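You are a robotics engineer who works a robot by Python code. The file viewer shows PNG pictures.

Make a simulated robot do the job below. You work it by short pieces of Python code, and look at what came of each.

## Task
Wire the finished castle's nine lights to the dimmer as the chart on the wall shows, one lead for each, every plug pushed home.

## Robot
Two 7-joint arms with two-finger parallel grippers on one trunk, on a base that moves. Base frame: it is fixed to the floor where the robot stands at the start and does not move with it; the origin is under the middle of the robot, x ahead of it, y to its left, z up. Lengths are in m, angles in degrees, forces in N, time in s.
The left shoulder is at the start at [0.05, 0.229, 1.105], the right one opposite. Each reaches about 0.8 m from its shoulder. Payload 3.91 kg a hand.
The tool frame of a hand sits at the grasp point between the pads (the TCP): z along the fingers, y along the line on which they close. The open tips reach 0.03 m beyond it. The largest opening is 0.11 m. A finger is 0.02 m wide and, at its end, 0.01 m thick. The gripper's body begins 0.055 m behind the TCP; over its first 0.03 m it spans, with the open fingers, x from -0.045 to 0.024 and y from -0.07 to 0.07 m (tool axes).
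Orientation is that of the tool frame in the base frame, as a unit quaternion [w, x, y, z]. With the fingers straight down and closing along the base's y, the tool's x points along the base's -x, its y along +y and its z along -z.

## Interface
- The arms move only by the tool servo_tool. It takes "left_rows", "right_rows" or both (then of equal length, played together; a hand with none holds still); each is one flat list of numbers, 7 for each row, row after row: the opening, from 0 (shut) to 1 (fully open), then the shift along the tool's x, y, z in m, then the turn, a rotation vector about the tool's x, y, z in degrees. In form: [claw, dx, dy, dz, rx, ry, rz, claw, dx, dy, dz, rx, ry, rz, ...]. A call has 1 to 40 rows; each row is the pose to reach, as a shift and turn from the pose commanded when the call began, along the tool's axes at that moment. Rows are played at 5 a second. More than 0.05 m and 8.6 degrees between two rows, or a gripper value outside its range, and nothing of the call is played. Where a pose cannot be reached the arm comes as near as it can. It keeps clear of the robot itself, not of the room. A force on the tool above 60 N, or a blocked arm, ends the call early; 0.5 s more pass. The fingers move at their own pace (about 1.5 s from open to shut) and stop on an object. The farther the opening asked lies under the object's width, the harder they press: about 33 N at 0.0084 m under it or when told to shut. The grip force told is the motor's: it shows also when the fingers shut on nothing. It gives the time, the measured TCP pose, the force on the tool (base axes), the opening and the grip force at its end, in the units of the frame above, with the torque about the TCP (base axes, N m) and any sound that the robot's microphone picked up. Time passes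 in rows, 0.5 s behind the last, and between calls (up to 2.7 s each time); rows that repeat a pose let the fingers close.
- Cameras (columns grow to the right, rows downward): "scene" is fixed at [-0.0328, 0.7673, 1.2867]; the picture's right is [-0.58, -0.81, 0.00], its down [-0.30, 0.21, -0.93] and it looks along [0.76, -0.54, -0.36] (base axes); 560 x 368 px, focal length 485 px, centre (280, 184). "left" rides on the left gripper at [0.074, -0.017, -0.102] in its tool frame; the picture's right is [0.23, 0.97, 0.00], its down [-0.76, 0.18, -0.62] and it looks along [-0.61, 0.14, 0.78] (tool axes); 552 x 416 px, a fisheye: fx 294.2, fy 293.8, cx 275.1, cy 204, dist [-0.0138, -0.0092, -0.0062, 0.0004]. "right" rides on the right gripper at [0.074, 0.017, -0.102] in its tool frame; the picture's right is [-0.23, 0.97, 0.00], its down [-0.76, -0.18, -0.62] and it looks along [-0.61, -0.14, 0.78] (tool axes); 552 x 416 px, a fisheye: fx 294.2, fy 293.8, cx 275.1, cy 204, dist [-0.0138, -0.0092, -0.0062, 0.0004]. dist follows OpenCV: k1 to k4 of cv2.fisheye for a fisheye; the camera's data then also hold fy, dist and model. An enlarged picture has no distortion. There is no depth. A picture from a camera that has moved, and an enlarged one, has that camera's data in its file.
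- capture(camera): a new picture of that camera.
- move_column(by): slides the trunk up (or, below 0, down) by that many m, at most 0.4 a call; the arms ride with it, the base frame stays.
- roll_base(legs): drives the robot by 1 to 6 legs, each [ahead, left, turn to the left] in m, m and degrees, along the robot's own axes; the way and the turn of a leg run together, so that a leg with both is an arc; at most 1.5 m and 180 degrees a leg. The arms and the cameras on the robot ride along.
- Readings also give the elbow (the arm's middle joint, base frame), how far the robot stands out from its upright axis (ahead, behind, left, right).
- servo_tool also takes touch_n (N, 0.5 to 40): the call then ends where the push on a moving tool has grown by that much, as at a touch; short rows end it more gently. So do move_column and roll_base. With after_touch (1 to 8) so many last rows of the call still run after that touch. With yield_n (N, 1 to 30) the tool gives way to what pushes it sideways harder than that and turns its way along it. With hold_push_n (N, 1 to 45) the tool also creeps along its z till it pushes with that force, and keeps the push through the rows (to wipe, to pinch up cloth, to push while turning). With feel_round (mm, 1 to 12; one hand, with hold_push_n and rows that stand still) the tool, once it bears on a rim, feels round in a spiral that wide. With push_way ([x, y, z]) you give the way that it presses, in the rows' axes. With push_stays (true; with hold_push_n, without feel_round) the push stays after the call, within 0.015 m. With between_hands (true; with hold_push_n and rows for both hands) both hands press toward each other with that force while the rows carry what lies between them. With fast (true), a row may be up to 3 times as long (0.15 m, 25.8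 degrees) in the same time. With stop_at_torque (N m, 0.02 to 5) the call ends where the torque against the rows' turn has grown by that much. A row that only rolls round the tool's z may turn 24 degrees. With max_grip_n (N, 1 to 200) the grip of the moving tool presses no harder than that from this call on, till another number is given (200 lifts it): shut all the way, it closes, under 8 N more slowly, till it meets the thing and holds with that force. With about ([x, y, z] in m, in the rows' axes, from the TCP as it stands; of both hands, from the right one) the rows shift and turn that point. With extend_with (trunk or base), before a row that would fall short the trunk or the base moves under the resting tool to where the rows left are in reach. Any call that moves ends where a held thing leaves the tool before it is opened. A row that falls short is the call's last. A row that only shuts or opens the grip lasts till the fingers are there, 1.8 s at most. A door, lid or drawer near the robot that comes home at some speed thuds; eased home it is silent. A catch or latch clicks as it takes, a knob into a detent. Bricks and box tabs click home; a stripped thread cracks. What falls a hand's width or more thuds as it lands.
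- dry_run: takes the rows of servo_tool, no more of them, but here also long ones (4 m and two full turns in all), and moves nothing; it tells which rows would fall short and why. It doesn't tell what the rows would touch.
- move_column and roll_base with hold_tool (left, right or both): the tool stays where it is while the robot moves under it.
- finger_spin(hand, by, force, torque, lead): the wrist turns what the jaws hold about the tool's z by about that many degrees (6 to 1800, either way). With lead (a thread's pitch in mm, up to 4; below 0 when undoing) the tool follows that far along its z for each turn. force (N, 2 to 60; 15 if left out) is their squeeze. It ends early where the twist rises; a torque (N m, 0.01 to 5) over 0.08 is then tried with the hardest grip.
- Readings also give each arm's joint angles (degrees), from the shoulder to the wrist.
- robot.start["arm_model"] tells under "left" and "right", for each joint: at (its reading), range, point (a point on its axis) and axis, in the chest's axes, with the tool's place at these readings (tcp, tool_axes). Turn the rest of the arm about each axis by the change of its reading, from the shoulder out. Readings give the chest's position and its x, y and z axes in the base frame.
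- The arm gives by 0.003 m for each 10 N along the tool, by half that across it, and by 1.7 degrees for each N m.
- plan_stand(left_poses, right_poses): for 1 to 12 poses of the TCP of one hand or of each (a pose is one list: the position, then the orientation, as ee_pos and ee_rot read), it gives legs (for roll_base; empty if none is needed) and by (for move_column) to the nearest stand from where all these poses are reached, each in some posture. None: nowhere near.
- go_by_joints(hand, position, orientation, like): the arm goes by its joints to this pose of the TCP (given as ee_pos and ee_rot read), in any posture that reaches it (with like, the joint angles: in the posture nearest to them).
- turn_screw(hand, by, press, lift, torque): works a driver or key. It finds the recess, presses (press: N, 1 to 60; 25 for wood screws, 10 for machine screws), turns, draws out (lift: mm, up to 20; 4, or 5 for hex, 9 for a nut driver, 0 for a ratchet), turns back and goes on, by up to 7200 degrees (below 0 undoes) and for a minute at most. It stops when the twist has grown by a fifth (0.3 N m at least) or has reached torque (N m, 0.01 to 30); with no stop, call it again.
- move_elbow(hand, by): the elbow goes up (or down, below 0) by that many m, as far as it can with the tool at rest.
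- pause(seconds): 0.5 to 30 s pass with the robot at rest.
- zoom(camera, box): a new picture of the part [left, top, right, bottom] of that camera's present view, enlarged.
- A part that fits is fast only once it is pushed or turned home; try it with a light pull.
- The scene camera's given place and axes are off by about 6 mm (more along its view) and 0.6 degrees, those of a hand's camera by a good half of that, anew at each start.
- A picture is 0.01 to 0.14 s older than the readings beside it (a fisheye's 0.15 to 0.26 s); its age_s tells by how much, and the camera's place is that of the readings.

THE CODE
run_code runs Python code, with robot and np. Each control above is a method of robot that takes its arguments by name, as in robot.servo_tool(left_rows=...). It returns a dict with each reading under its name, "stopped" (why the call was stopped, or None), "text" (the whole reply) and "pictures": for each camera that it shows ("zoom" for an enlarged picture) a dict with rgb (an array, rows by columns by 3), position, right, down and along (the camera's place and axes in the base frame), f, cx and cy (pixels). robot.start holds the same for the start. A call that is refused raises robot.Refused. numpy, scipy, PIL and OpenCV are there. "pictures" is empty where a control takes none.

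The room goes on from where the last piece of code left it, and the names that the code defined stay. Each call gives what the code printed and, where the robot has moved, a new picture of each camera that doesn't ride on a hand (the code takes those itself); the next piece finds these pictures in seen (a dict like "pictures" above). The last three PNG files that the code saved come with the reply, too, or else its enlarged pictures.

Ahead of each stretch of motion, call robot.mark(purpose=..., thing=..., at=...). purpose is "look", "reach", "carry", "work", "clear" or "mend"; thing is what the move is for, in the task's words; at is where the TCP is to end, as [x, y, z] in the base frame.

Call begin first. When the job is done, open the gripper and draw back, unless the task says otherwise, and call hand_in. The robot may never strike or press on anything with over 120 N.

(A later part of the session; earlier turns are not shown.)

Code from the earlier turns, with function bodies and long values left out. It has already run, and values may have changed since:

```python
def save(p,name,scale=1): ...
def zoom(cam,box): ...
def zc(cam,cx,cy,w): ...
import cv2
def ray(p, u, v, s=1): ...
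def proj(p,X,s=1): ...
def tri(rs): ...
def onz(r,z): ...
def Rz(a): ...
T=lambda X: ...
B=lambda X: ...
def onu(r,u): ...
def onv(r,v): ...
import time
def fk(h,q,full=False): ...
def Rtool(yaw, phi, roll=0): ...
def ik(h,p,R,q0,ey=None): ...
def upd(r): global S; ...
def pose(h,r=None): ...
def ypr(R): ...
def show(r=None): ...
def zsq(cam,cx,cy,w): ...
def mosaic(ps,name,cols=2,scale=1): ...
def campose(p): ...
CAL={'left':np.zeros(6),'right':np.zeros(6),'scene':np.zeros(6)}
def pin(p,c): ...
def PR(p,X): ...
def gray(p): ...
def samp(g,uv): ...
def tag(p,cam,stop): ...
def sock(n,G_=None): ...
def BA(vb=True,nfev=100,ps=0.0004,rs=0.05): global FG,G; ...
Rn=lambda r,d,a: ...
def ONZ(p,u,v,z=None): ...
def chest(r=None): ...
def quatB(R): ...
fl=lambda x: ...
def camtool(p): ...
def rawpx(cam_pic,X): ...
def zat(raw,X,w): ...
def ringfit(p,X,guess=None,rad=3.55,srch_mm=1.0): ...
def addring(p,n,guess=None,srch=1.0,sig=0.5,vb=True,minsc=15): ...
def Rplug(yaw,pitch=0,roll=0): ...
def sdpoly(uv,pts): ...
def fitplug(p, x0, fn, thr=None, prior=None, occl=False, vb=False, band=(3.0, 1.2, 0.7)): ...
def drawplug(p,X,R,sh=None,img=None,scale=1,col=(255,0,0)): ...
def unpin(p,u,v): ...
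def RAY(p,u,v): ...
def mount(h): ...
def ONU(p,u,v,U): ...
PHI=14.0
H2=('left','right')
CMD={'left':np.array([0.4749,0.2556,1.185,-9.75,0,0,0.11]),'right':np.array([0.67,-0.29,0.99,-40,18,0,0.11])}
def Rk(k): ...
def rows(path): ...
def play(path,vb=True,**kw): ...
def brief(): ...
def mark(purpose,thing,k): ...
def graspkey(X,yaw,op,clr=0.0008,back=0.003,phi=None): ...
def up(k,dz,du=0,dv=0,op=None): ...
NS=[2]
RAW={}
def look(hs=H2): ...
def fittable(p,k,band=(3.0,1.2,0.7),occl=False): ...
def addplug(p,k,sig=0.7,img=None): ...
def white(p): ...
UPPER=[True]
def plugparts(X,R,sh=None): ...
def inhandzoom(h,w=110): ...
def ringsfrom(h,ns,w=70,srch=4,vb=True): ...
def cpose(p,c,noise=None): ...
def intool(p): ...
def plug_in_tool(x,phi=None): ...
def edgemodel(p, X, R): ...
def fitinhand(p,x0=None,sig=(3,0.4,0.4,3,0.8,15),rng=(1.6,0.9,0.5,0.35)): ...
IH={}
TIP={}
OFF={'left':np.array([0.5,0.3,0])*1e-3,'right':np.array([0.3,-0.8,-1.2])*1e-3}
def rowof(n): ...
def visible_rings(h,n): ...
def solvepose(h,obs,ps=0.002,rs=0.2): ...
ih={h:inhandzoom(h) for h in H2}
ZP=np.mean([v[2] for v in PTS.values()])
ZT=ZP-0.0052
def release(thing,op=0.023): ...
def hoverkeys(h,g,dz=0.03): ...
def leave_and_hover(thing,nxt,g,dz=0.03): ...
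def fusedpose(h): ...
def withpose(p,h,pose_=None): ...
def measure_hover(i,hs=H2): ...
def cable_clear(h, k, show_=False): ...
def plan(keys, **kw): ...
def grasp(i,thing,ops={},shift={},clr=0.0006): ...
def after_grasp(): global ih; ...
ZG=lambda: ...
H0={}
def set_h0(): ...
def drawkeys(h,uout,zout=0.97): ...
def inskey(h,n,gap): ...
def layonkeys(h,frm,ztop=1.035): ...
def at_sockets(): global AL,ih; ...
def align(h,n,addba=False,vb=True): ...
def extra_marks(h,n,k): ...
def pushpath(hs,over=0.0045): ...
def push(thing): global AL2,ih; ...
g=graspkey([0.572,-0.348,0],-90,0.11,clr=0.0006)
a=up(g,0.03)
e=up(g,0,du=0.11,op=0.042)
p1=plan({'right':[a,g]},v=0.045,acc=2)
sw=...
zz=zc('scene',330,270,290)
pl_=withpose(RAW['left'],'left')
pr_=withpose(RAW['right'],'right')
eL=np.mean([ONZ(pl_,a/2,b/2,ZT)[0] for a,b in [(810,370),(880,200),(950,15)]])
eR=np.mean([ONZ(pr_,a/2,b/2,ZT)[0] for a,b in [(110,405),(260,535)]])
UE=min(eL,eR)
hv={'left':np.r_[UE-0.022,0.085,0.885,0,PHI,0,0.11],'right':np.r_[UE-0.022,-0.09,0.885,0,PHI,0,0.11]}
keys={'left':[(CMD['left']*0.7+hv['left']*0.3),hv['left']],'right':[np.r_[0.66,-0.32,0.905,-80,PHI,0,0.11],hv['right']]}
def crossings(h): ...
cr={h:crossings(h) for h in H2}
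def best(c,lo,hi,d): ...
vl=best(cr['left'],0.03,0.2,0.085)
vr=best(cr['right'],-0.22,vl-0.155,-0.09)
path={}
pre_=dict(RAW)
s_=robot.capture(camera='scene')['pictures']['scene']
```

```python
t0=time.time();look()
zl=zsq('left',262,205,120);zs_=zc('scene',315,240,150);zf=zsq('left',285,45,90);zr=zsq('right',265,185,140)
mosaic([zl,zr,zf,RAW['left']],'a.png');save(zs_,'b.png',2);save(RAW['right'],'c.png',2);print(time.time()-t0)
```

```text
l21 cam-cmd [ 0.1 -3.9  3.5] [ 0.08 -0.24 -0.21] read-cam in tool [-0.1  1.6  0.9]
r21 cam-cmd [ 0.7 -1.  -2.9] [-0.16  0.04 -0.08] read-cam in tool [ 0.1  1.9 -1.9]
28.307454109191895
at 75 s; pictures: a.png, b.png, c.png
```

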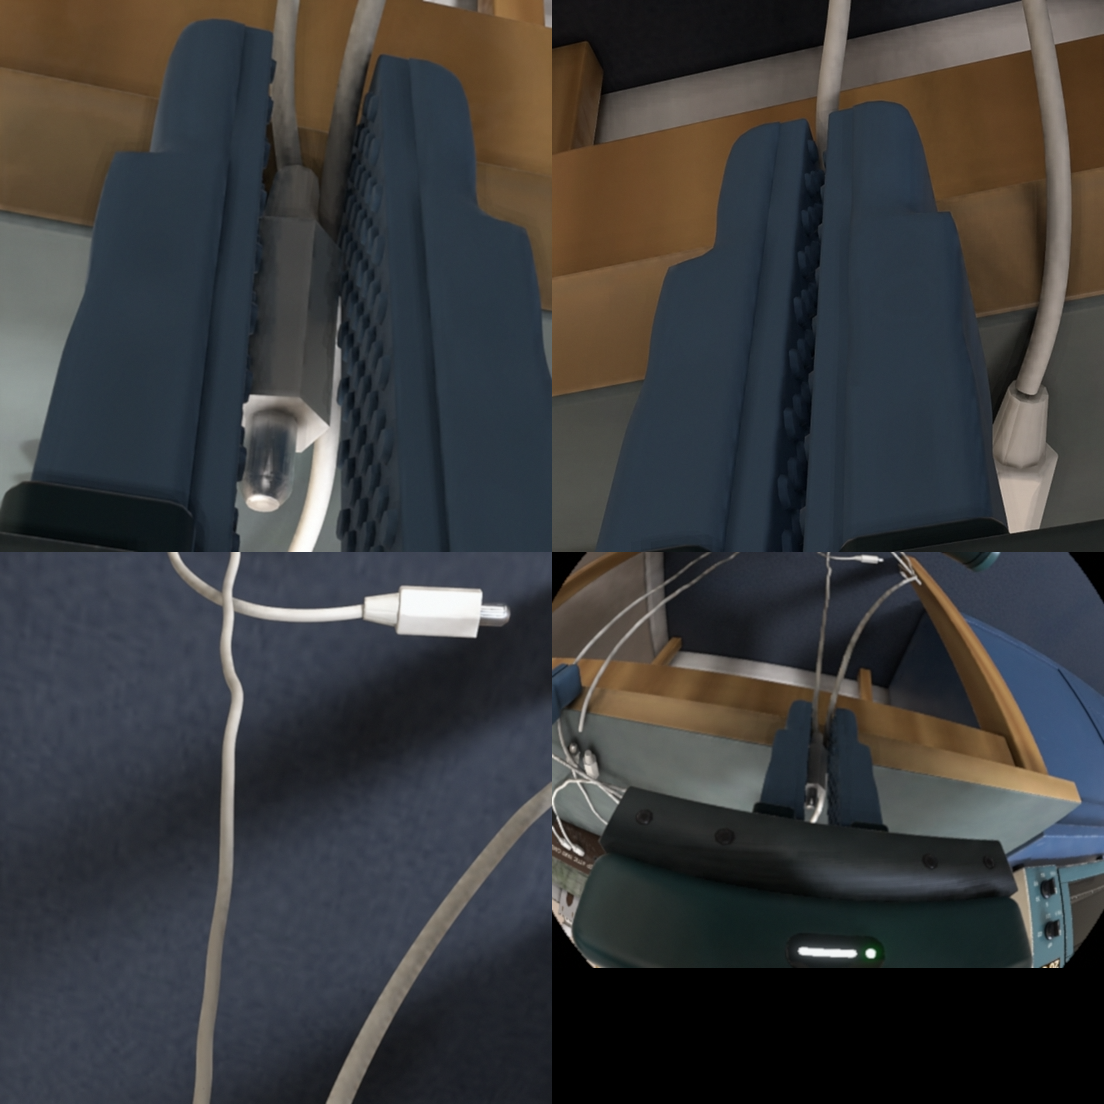

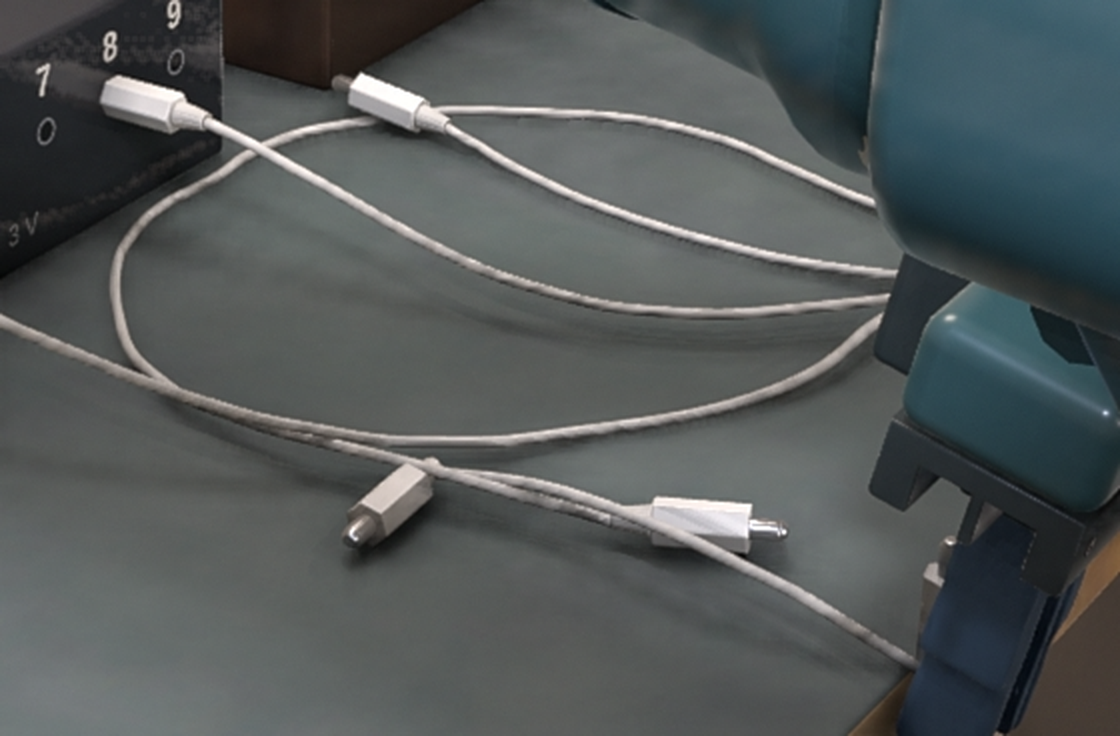

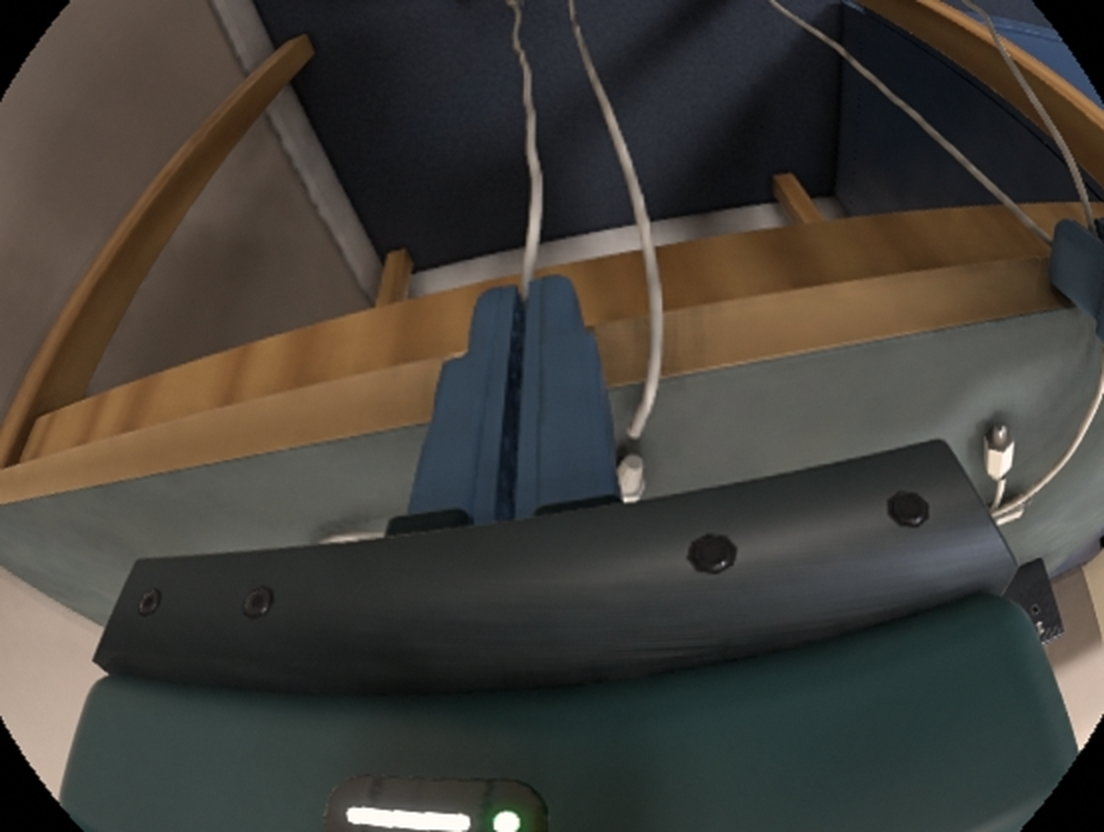

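```python
def edge_scan(h,lo,hi):
    p=withpose(tag(robot.capture(camera=h)['pictures'][h],h,'x'),h,(pose(h)[0],Rk(CMD[h])));RAW[h]=p
    vs=np.arange(lo,hi,0.0005);uv=PR(p,np.stack([0*vs+UE-0.006,vs,0*vs+ZT-0.035],1))
    rgb=p['rgb'].astype(float);val=samp(rgb[...,2],uv);red=samp(rgb[...,0],uv);on=(val>np.median(val)+35)&(red>val)
    idx=np.flatnonzero(on);gs=np.split(idx,np.flatnonzero(np.diff(idx)>1)+1) if len(idx) else []
    return [float(vs[g_].mean()) for g_ in gs]
c=edge_scan('right',-0.20,-0.03);first=RAW['right'];print(c)
others=[x for x in c if abs(x-CMD['right'][1])>0.006]
if others:
    vb_=min(others,key=lambda x:abs(x+0.12));k=CMD['right'].copy();vm=(vb_+k[1])/2;op=min(0.11,abs(vb_-k[1])+0.05)
    k2=up(k,0.06,dv=vm-k[1])
    mark('mend','lead slipping off the table edge',up(k2,-0.06))
    play({'right':np.array([up(k,0.035),k2,up(k2,0,op=op),up(k2,-0.03,op=op),up(k2,-0.06,op=op),up(k2,-0.06,op=0)])})
look(('right',))
B_=[zc('scene',308,250,94) for i in range(6)]
mosaic([first,RAW['right']],'a.png');mosaic(B_,'b.png',2)
```

```text
[]
r22 cam-cmd [ 0.7 -1.  -2.9] [-0.15  0.04 -0.08] read-cam in tool [ 0.1  1.9 -1.9]
at 78 s; pictures: a.png, b.png
```

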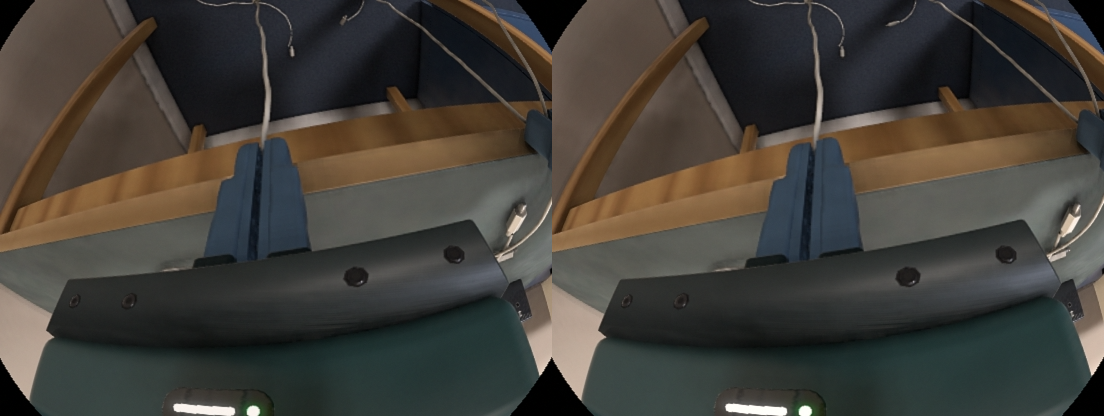

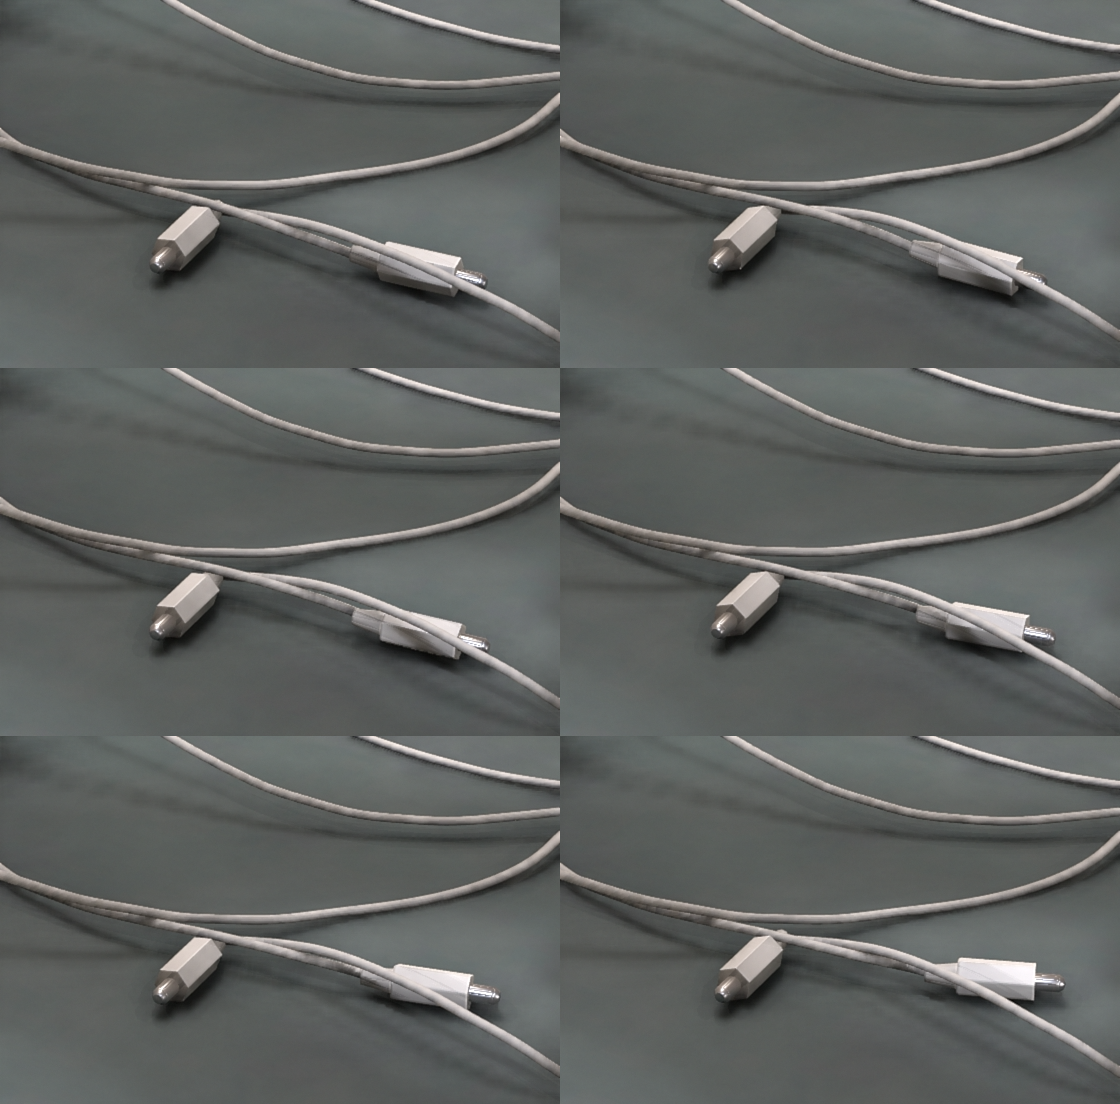

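```python
k=CMD['right'].copy()
keys={'right':[up(k,0.045,op=0),up(k,0.075,du=0.10,dv=-0.005,op=0),np.r_[0.69,-0.14,0.925,0,PHI,0,0.06]]}
mark('mend','plug of a slipping lead',keys['right'][-1])
path=plan(keys,v=0.045,acc=2);print(len(path['right']))
play(path)
look(('right',));zs_=tag(zc('scene',305,228,150),'scene',None)
save(RAW['right'],'a.png',2);save(zs_,'b.png',2)
```

```text
7
l [0.508  0.0514 0.8336] d [ 0.4 -2.6  2.6] [-0.1 -0.2 -0.2] op 0.0106 gr 33.1 F [-0.9  0.4  1.5] elb [0.621 0.283 1.126] q [94, 5, -112, 123, -110, 79, -48]
r [ 0.692  -0.1402  0.9251] d [ 2.  -0.2  0.1] [-0.  -0.1  0. ] op 0.0596 gr 0.1 F [-0.2 -0.  -0.7] elb [ 0.439 -0.354  1.045] q [73, 41, -68, 104, 69, -94, 48]
t 80.2 stopped None chest z 1.1121 ["right joints allow a turn about the tool's z of: [130.0, -220.0]"]
r23 cam-cmd [ 1.3 -1.  -1.3] [ 0.13 -0.02 -0.01] read-cam in tool [-1.   0.8 -1.2]
at 80 s; pictures: scene, a.png, b.png
```

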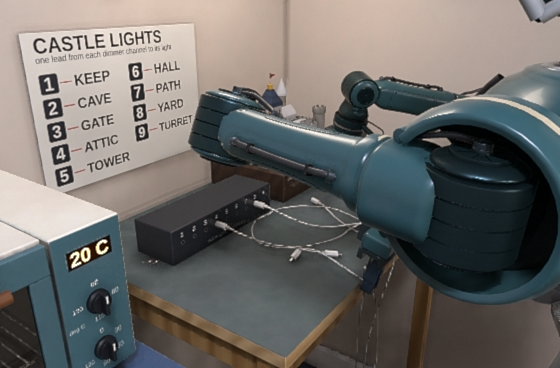

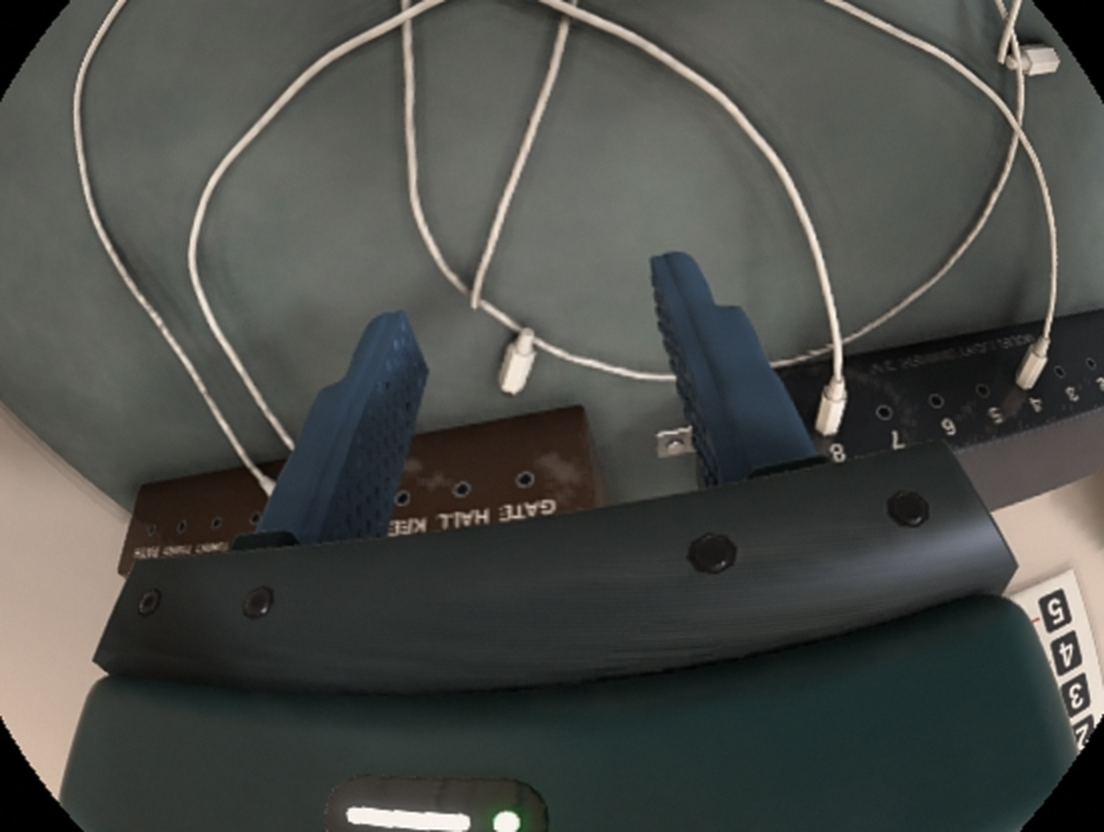

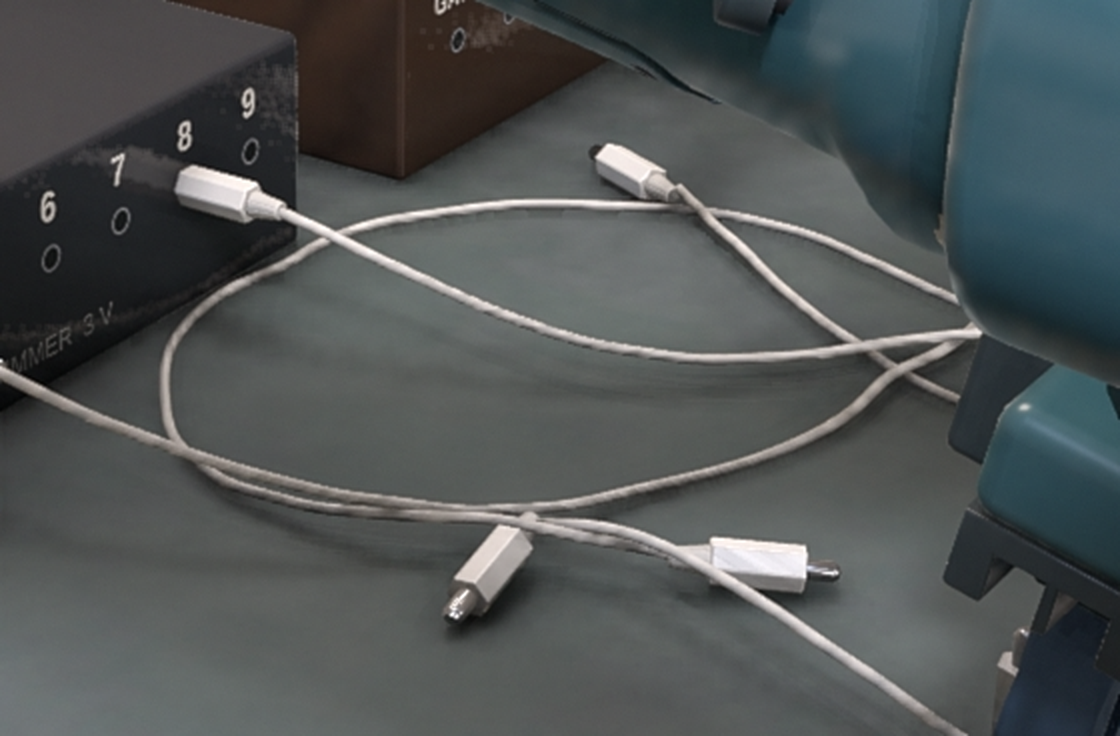

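```python
pr_=withpose(RAW['right'],'right');se=tag(seen['scene'],'scene',None)
print(pr_['age_s'],zs_['age_s'],se['age_s'])
print('hand: body',ONZ(pr_,514/2,372/2),'sleeve',ONZ(pr_,529/2,330/2),'cable end',ONZ(pr_,476/2,305/2),'cable',ONZ(pr_,568/2,20/2,ZT+.002))
print('zoom: tip',ONZ(zs_,592/2,153/2),'sleeve',ONZ(zs_,677/2,195/2),'cable',ONZ(zs_,950/2,398/2,ZT+.002))
print('end: body',ONZ(se,315,201))
print('A',ONZ(zs_,455/2,617/2),ONZ(zs_,520/2,530/2),'L0',ONZ(zs_,838/2,571/2),ONZ(zs_,712/2,560/2))
save({'rgb':se['rgb'][180:280,260:400]},'a.png',6)
```

```text
0.217 0.038 0.045
hand: body [ 0.7937 -0.1699  0.8254] sleeve [ 0.7699 -0.1569  0.8254] cable end [ 0.7502 -0.1739  0.8254] cable [ 0.648  -0.1149  0.8222]
zoom: tip [ 0.7819 -0.1886  0.8254] sleeve [ 0.7426 -0.1749  0.8254] cable [ 0.6128 -0.1023  0.8222]
end: body [ 0.765  -0.1869  0.8254]
A [0.6571 0.081  0.8254] [0.6675 0.0348 0.8254] L0 [0.5904 0.007  0.8254] [0.6193 0.0202 0.8254]
at 80 s; pictures: a.png
```

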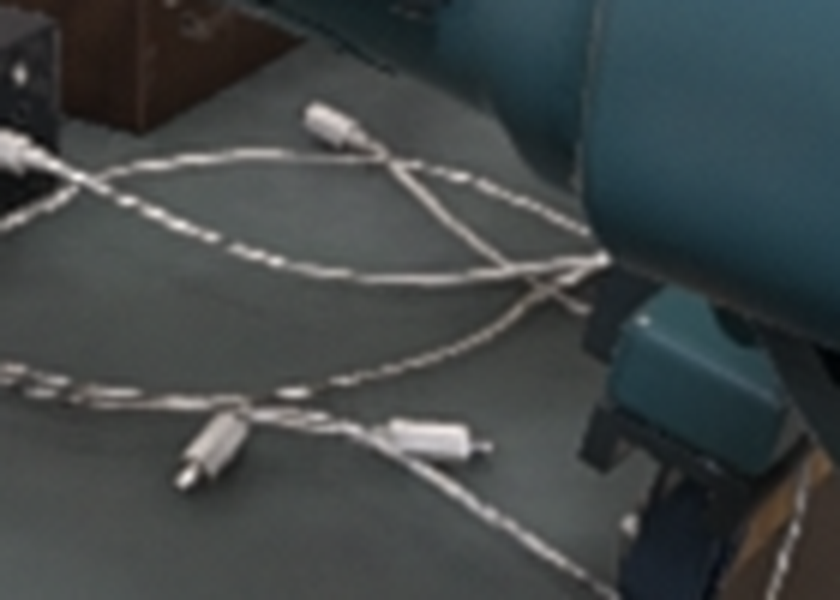

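```python
def quick(h,X,w=170,n=2):
    look((h,));withpose(RAW[h],h);OFF[h]=fusedpose(h)[0]-CMD[h][:3]
    return [withpose(zat(RAW[h],np.array(X),w),h) for i in range(n)]
g=graspkey([0.772,-0.203,0],-25,0.06,back=0.005)
mark('mend','plug of a slipping lead',g)
play(plan({'right':[up(g,0.024)]},v=0.045,acc=2))
Q=quick('right',[0.762,-0.198,ZP])
mosaic(Q+[RAW['right']],'a.png');print([q['age_s'] for q in Q])
```

```text
l [0.508  0.0514 0.8335] d [ 0.4 -2.6  2.5] [-0.1 -0.2 -0.2] op 0.0106 gr 32.5 F [-0.4 -0.8  1.1] elb [0.623 0.284 1.124] q [94, 5, -112, 123, -110, 79, -48]
r [ 0.7542 -0.1914  0.8758] d [ 2.1  2.3 -0.7] [ 0.  -0.1 -0.1] op 0.0596 gr 0.0 F [0.  0.9 0.7] elb [ 0.461 -0.332  1.033] q [72, 36, -71, 84, 62, -90, 60]
t 81.9 stopped None chest z 1.1092 ["right joints allow a turn about the tool's z of: [170.0, -230.0]"]
r24 cam-cmd [ 1.7 -0.7 -0.5] [ 0.27 -0.01 -0.27] read-cam in tool [ 0.9  2.9 -0. ]
[0.218, 0.212]
at 82 s; pictures: scene, a.png
```

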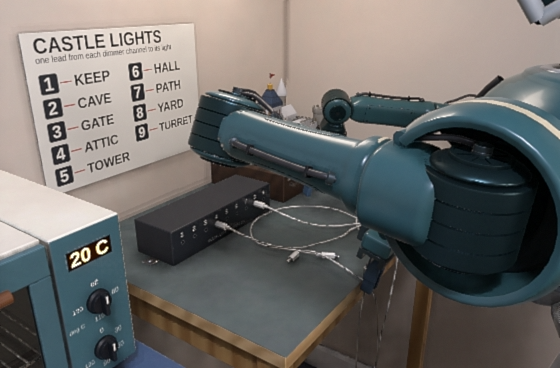

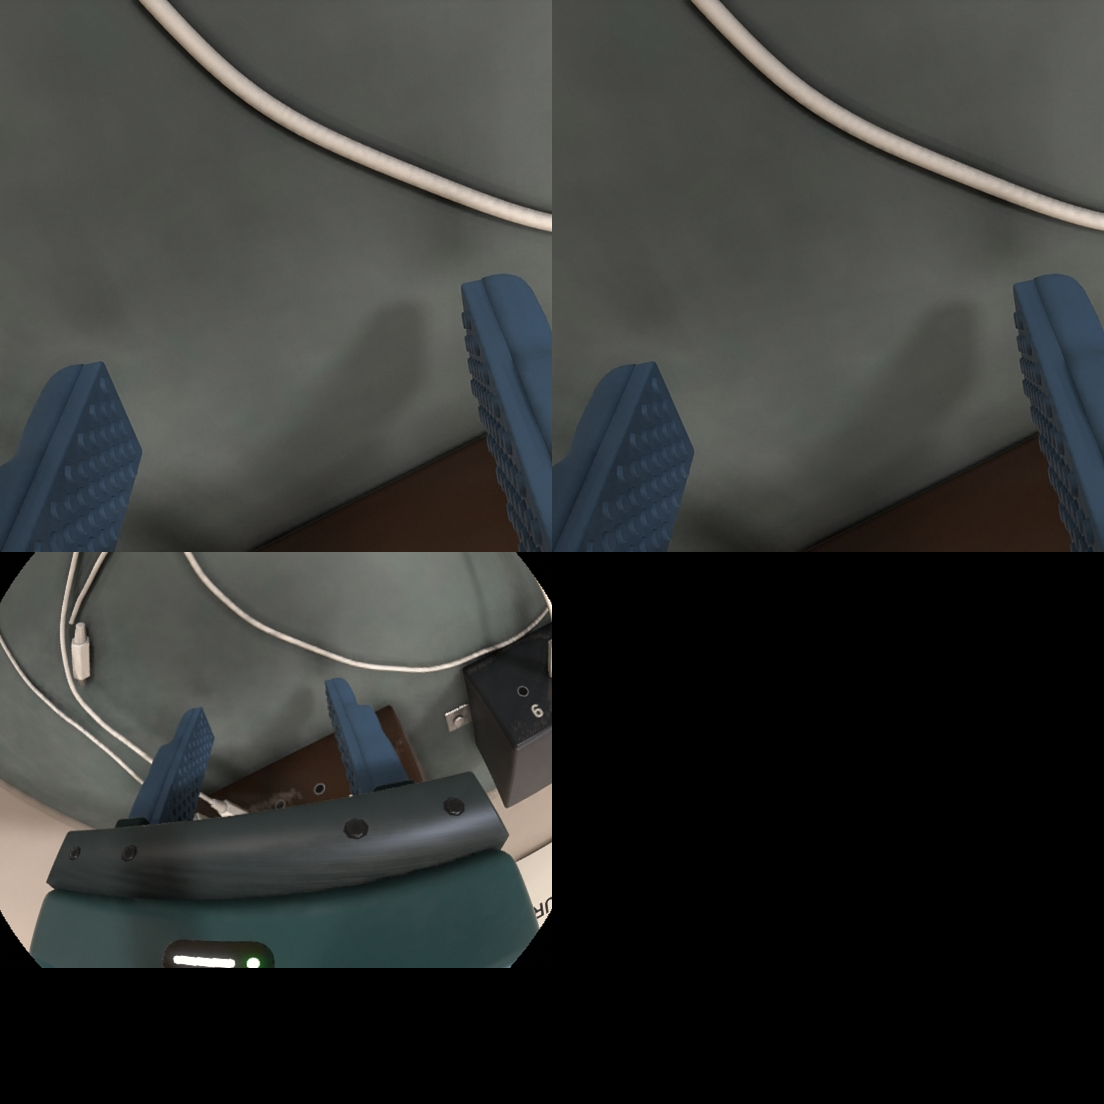

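```python
def topdown(p,u0,u1,v0,v1,res=0.0005,z=None):
    us=np.arange(u1,u0,-res);vs=np.arange(v1,v0,-res);V,U=np.meshgrid(vs,us)
    W=np.stack([U,V,0*U+(ZP if z is None else z)],-1).reshape(-1,3);uv=PR(p,W).astype(np.float32).reshape(U.shape+(2,))
    o,R=cpose(p,CAL[p['cam']]);uv[((W-o)@R[:,2]).reshape(U.shape)<0.01]=-1
    img=cv2.remap(p['rgb'],uv[...,0],uv[...,1],cv2.INTER_CUBIC)
    st=0.05 if (u1-u0)>0.2 else 0.02
    for u in np.arange(np.ceil(u0/st)*st,u1,st):
        y=int((u1-u)/res);cv2.line(img,(0,y),(12,y),(255,255,0),1);cv2.putText(img,'%.2f'%u,(14,y+4),0,0.4,(255,255,0))
        for v in np.arange(np.ceil(v0/st)*st,v1,st): cv2.drawMarker(img,(int((v1-v)/res),y),(255,255,0),0,5)
    for v in np.arange(np.ceil(v0/st)*st,v1,st):
        x=int((v1-v)/res);cv2.putText(img,'%.2f'%v,(x-15,12),0,0.4,(255,255,0))
    return img
pr_=RAW['right']
a,b,c_=ONZ(pr_,81,133),ONZ(pr_,80,72),ONZ(pr_,72,70);print(a,b,c_,np.degrees(np.arctan2(*(a-b)[1::-1])))
mosaic([topdown(pr_,0.55,0.84,-0.42,-0.02),topdown(tag(seen['scene'],'scene',None),0.52,0.84,-0.2,0.2)],'a.png',1)
```

```text
[ 0.6832 -0.2755  0.8254] [ 0.6625 -0.2386  0.8254] [ 0.6577 -0.2406  0.8254] -60.65806327966832
at 82 s; pictures: a.png
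```

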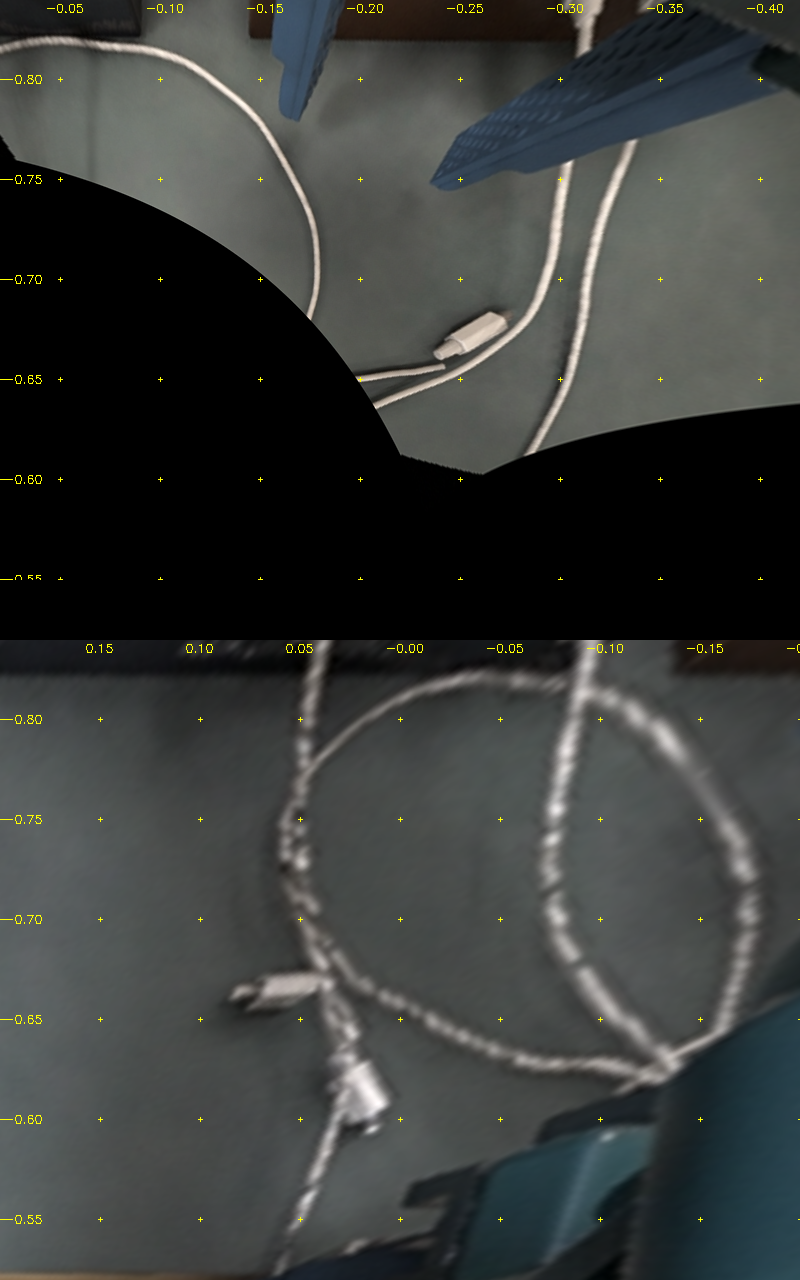

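```python
def lowkey(X,yaw,op,lat=0,back=0.005,phi=5,clr=0.0028):
    g=graspkey(X,yaw,op,clr=clr,back=back,phi=phi);y=np.radians(yaw);g[:2]+=lat*np.array([-np.sin(y),np.cos(y)]);return g
g=lowkey([0.674,-0.270,0],-66,0.072,lat=-0.010,back=0.007);g[2]+=0.001
mark('mend','plug of a slipping lead',g)
m=up(g,0.026);m[:2]=g[:2]*0.8+CMD['right'][:2]*0.2;m[3]=-60
play(plan({'right':[m,g]},v=0.045,w=8,acc=2))
Q=quick('right',g[:3]-[0,0,0.028],200)
mosaic(Q+[RAW['right'],topdown(Q[1],0.54,0.80,-0.39,-0.12)],'a.png')
```

```text
l [0.5082 0.0515 0.8336] d [ 0.5 -2.5  2.6] [-0.1 -0.2 -0.2] op 0.0106 gr 33.1 F [0.5 0.6 0.3] elb [0.621 0.283 1.125] q [94, 5, -112, 123, -110, 79, -48]
r [ 0.6578 -0.2573  0.8553] d [ 0.9 -1.1  0.5] [-0.1  0.2 -0.2] op 0.0718 gr 0.1 F [ 1.5 -0.2 -0.2] elb [ 0.385 -0.382  1.022] q [63, 51, -65, 97, 69, -96, 98]
t 83.9 stopped None chest z 1.1103 ["right joints allow a turn about the tool's z of: [80.0, -270.0]"]
r25 cam-cmd [ 1.2 -0.3 -0. ] [ 0.11  0.21 -0.06] read-cam in tool [-0.6 -0.6 -0.5]
at 84 s; pictures: scene, a.png
```

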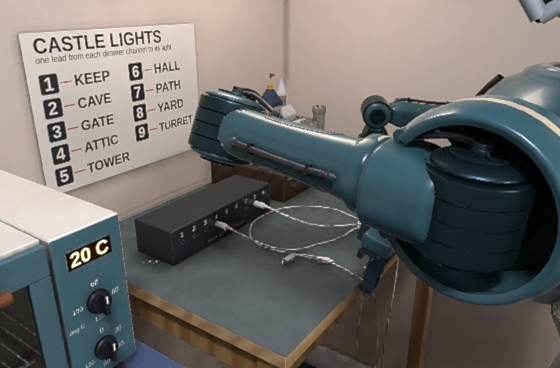

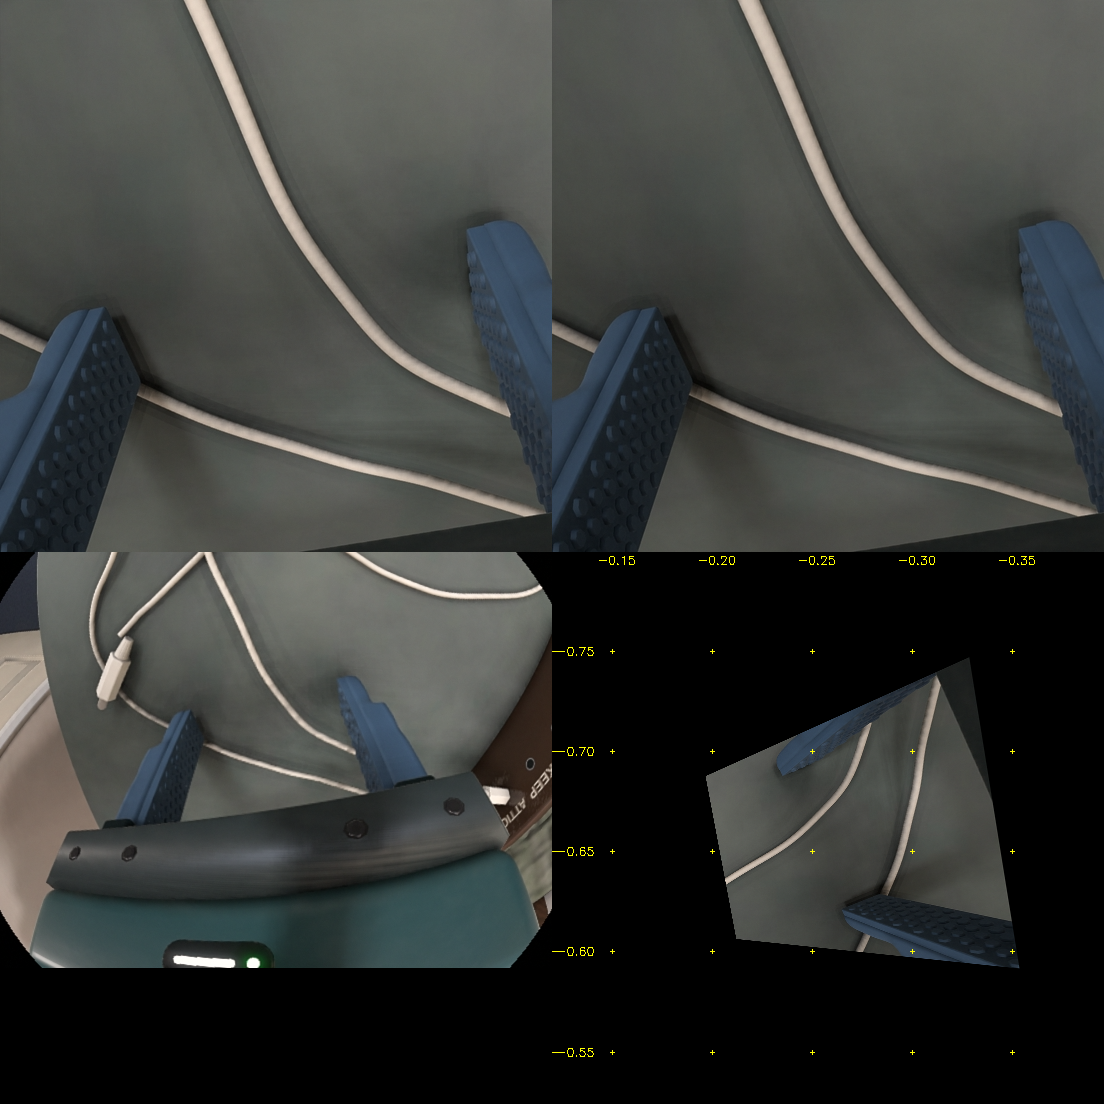

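```python
print(ONZ(RAW['right'],102,157),ONZ(RAW['right'],127,85),ONZ(RAW['right'],205,3))
c0=CMD['right'].copy();g=np.r_[0.577,-0.252,c0[2]-0.001,-112,5,0,0.092]
def mix(t,dz): k=c0+(g-c0)*t;k[2]+=dz;k[6]=g[6];return k
mark('mend','plug of a slipping lead',g)
play({'right':np.array([mix(0.1,0.03),mix(0.6,0.03),mix(1,0.022),g])},fast=True)
Q=quick('right',g[:3]-[0,0,0.028],260)
mosaic(Q+[RAW['right'],topdown(RAW['right'],0.46,0.72,-0.36,-0.09)],'a.png')
```

```text
[ 0.57   -0.2703  0.8254] [ 0.5894 -0.2277  0.8254] [ 0.6223 -0.1889  0.8254]
l [0.5079 0.0515 0.8336] d [ 0.3 -2.5  2.6] [-0.1 -0.2 -0.2] op 0.0106 gr 33.4 F [-1.  -0.7  1.4] elb [0.624 0.283 1.122] q [94, 5, -112, 123, -110, 79, -48]
r [ 0.5766 -0.2513  0.8535] d [-0.4  0.7 -0.3] [-0.3  0.2  0.1] op 0.0919 gr 0.0 F [-1.   0.9 -0.9] elb [ 0.337 -0.408  1.021] q [56, 60, -61, 114, 72, -100, 151]
t 85.3 stopped None chest z 1.1091 ["right joints allow a turn about the tool's z of: [20.0, -320.0]"]
r26 cam-cmd [-0.2  0.4 -0.1] [-0.27  0.2   0.09] read-cam in tool [ 0.2 -0.3  0.2]
at 86 s; pictures: scene, a.png
```

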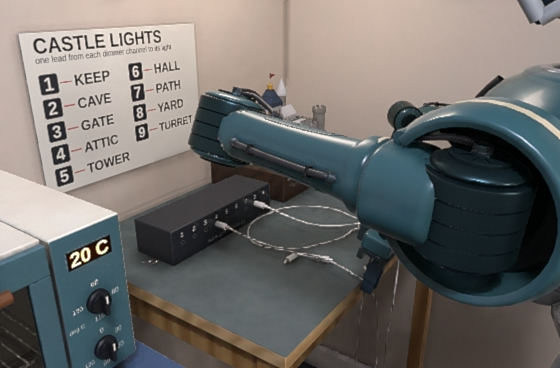

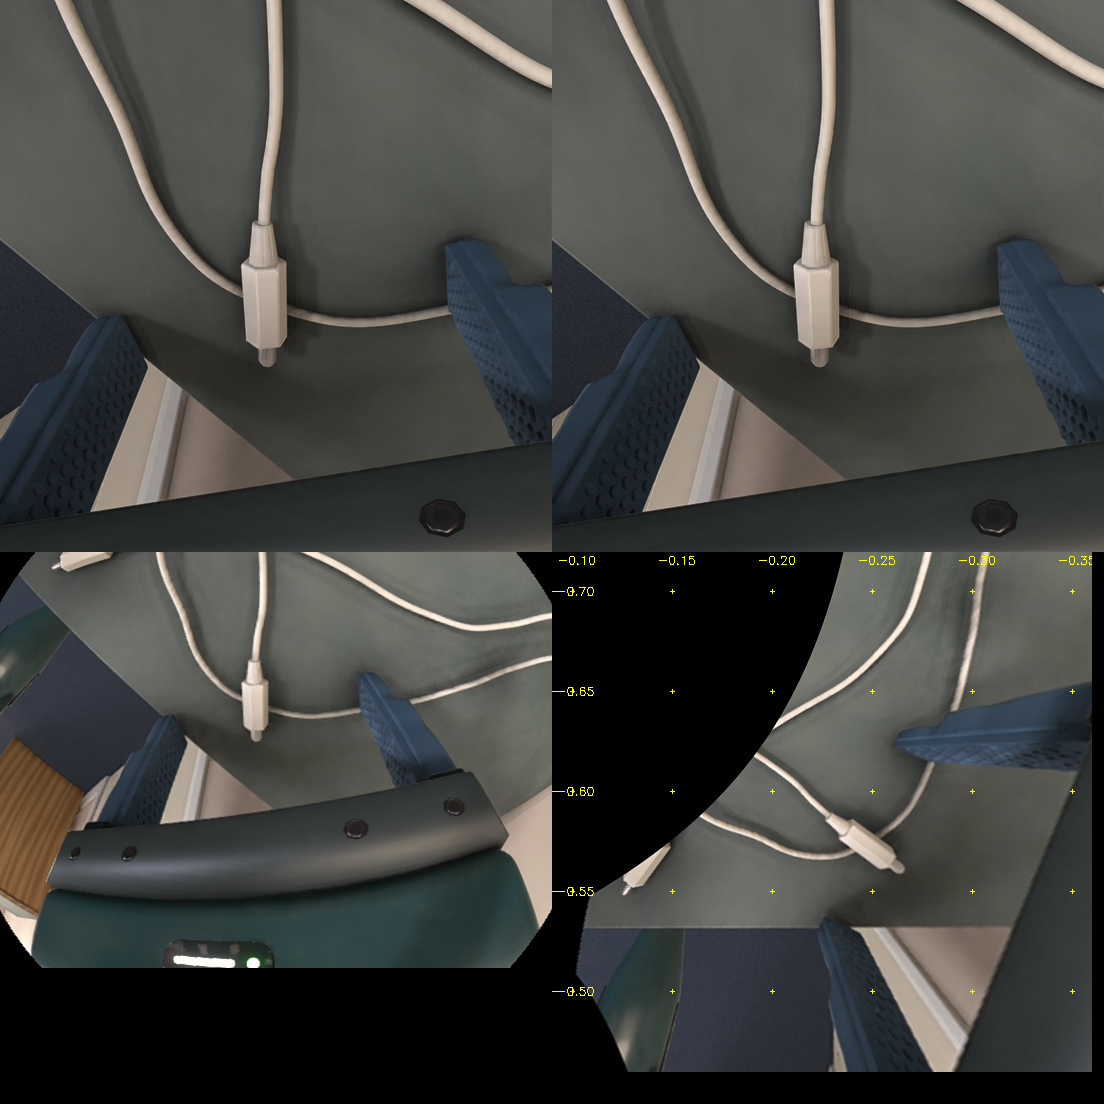

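```python
def fitfree(p,tip_px,slv_px,z0=None,sz=1.5,sp=8):
    z0=ZP if z0 is None else z0
    a,b=ONZ(p,*tip_px,z0),ONZ(p,*slv_px,z0);yaw=np.degrees(np.arctan2(*(a-b)[1::-1]));C=(a+b)/2
    def fn(x):
        R=Rplug(np.radians(yaw+x[2]),np.radians(x[4]),np.radians(x[5]));return C+np.array([x[0],x[1],x[3]])*1e-3+R[:,0]*0.0125,R,None
    best_=None
    for r0 in (0,20,-20):
        UPPER[0]=False
        x,e=fitplug(p,[0,0,0,0,0,r0],fn,prior=lambda x:np.array([x[3]/sz,x[4]/sp])*1.5,band=(2,1,0.7))
        if best_ is None or e<best_[1]: best_=(x,e)
    x,e=best_;X,R,_=fn(x);img=drawplug(p,X,R);UPPER[0]=True
    print('shoulder',X,'yaw',round(yaw+x[2],1),'pitch',round(x[4],1),'roll',round(x[5]),'dz',round((X[2]-0.012*R[2,0]-ZP)*1e3,1),'err',round(e,2))
    return X,R,yaw+x[2],x[4],img
X,R,yaw,pit,img=fitfree(Q[1],(268,366),(262,222),ZP+0.003);save({'rgb':img},'a.png',2)
```

```text
shoulder [ 0.5682 -0.2557  0.8293] yaw -126.0 pitch 1.3 roll -11 dz 3.7 err 0.24
at 86 s; pictures: a.png
```

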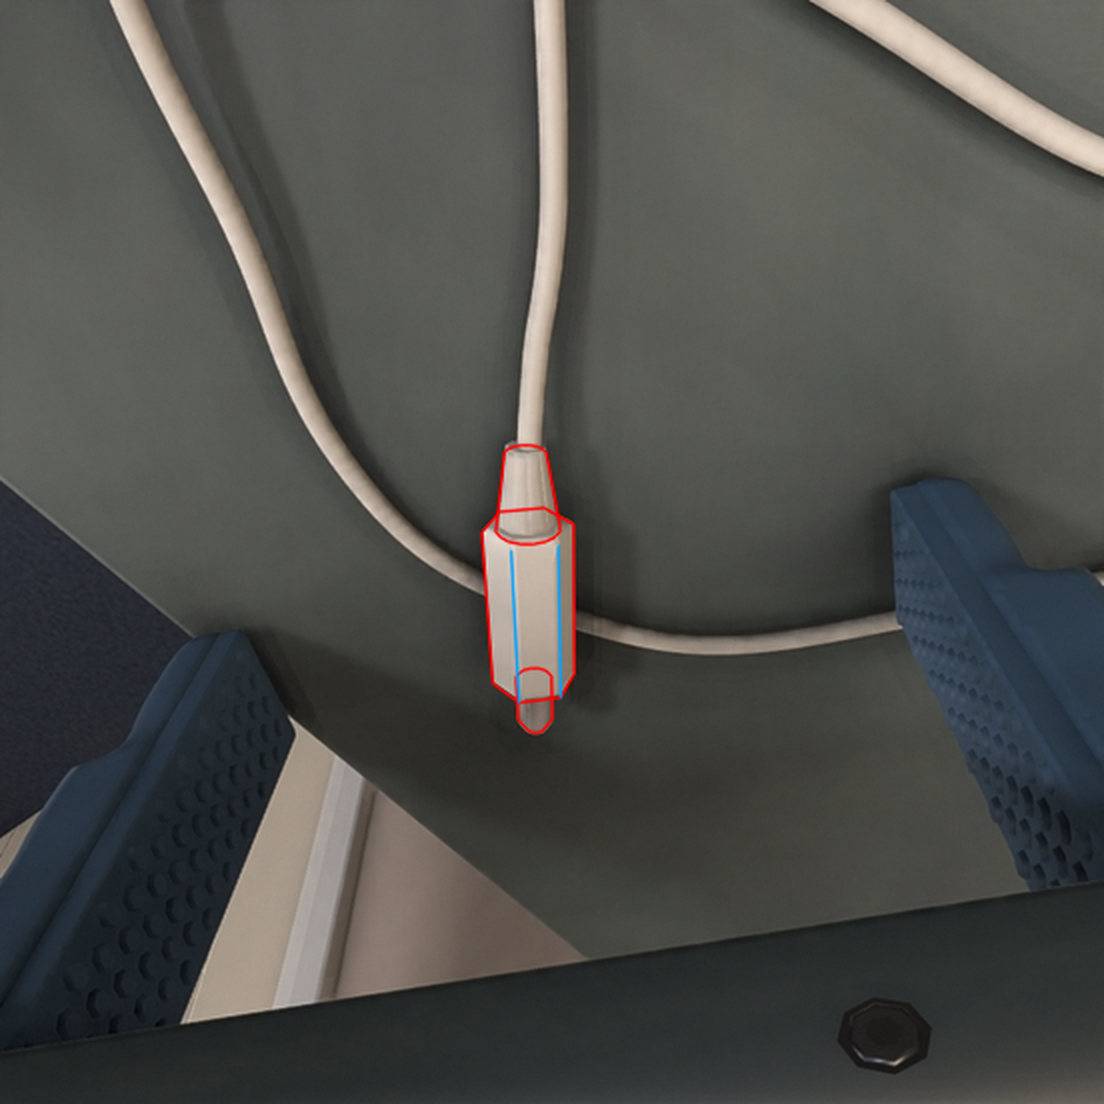

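```python
P0={}
def fit_grip(h,pitch0=None,h0=None,along0=0,sig=(4,0.5,0.3,2.0,1.0,20),rng=(2.5,1.6,0.9,0.5,0.35)):
    global ih
    ih[h]=inhandzoom(h);P0[h]=pitch0;H0[h]=h0;best_=None
    IH[h],TIP[h],img=fitinhand(ih[h],[along0,h0,0,pitch0,0,0],sig=sig,rng=rng);print(h,'inhand',IH[h].round(1));return img
def close_on(h,X,yaw,pit,phi,clr,back=0.004,thing='plug',purpose='mend'):
    g=graspkey(X,yaw,CMD[h][6],clr=clr,back=back,phi=phi);g[:3]-=OFF[h]
    A=plan({h:[g]},v=0.03,w=8,acc=1,nmin=1)[h];k=A[-1].copy();k[6]=0
    mark(purpose,thing,g);play({h:np.vstack([A,k])})
    look((h,));z=0.5*(fusedpose(h)[0][2]+CMD[h][2]+OFF[h][2])
    h0=(X[2]-0.013*np.sin(np.radians(pit))-(z-0.03*np.cos(np.radians(phi)))-0.0022)*1e3
    return fit_grip(h,PHI-phi+pit,h0,(back-0.003)*1e3)
img=close_on('right',X,yaw,pit,11,0.0038,thing='plug of a slipping lead')
mosaic([img,RAW['right']],'a.png')
```

```text
l [0.508  0.0514 0.8335] d [ 0.4 -2.6  2.5] [-0.1 -0.2 -0.2] op 0.0106 gr 32.8 F [-1.2  0.2  0.2] elb [0.624 0.283 1.122] q [94, 5, -112, 123, -110, 79, -48]
r [ 0.5795 -0.2391  0.8563] d [-0.4  1.3  0.4] [-0.2  0.1  0.1] op 0.0104 gr 33.2 F [0.  0.3 0.6] elb [ 0.364 -0.393  1.01 ] q [58, 54, -62, 111, 70, -108, 167]
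t 87.6 stopped None chest z 1.1091 ["right joints allow a turn about the tool's z of: [10.0, -340.0]"]
r27 cam-cmd [ 0.7 -1.1  0.2] [-0.12  0.19 -0.01] read-cam in tool [ 1.2 -2.4 -0.4]
right inhand [  0.2   0.4   0.3   2.8   0.  -10.3]
at 88 s; pictures: scene, a.png
```

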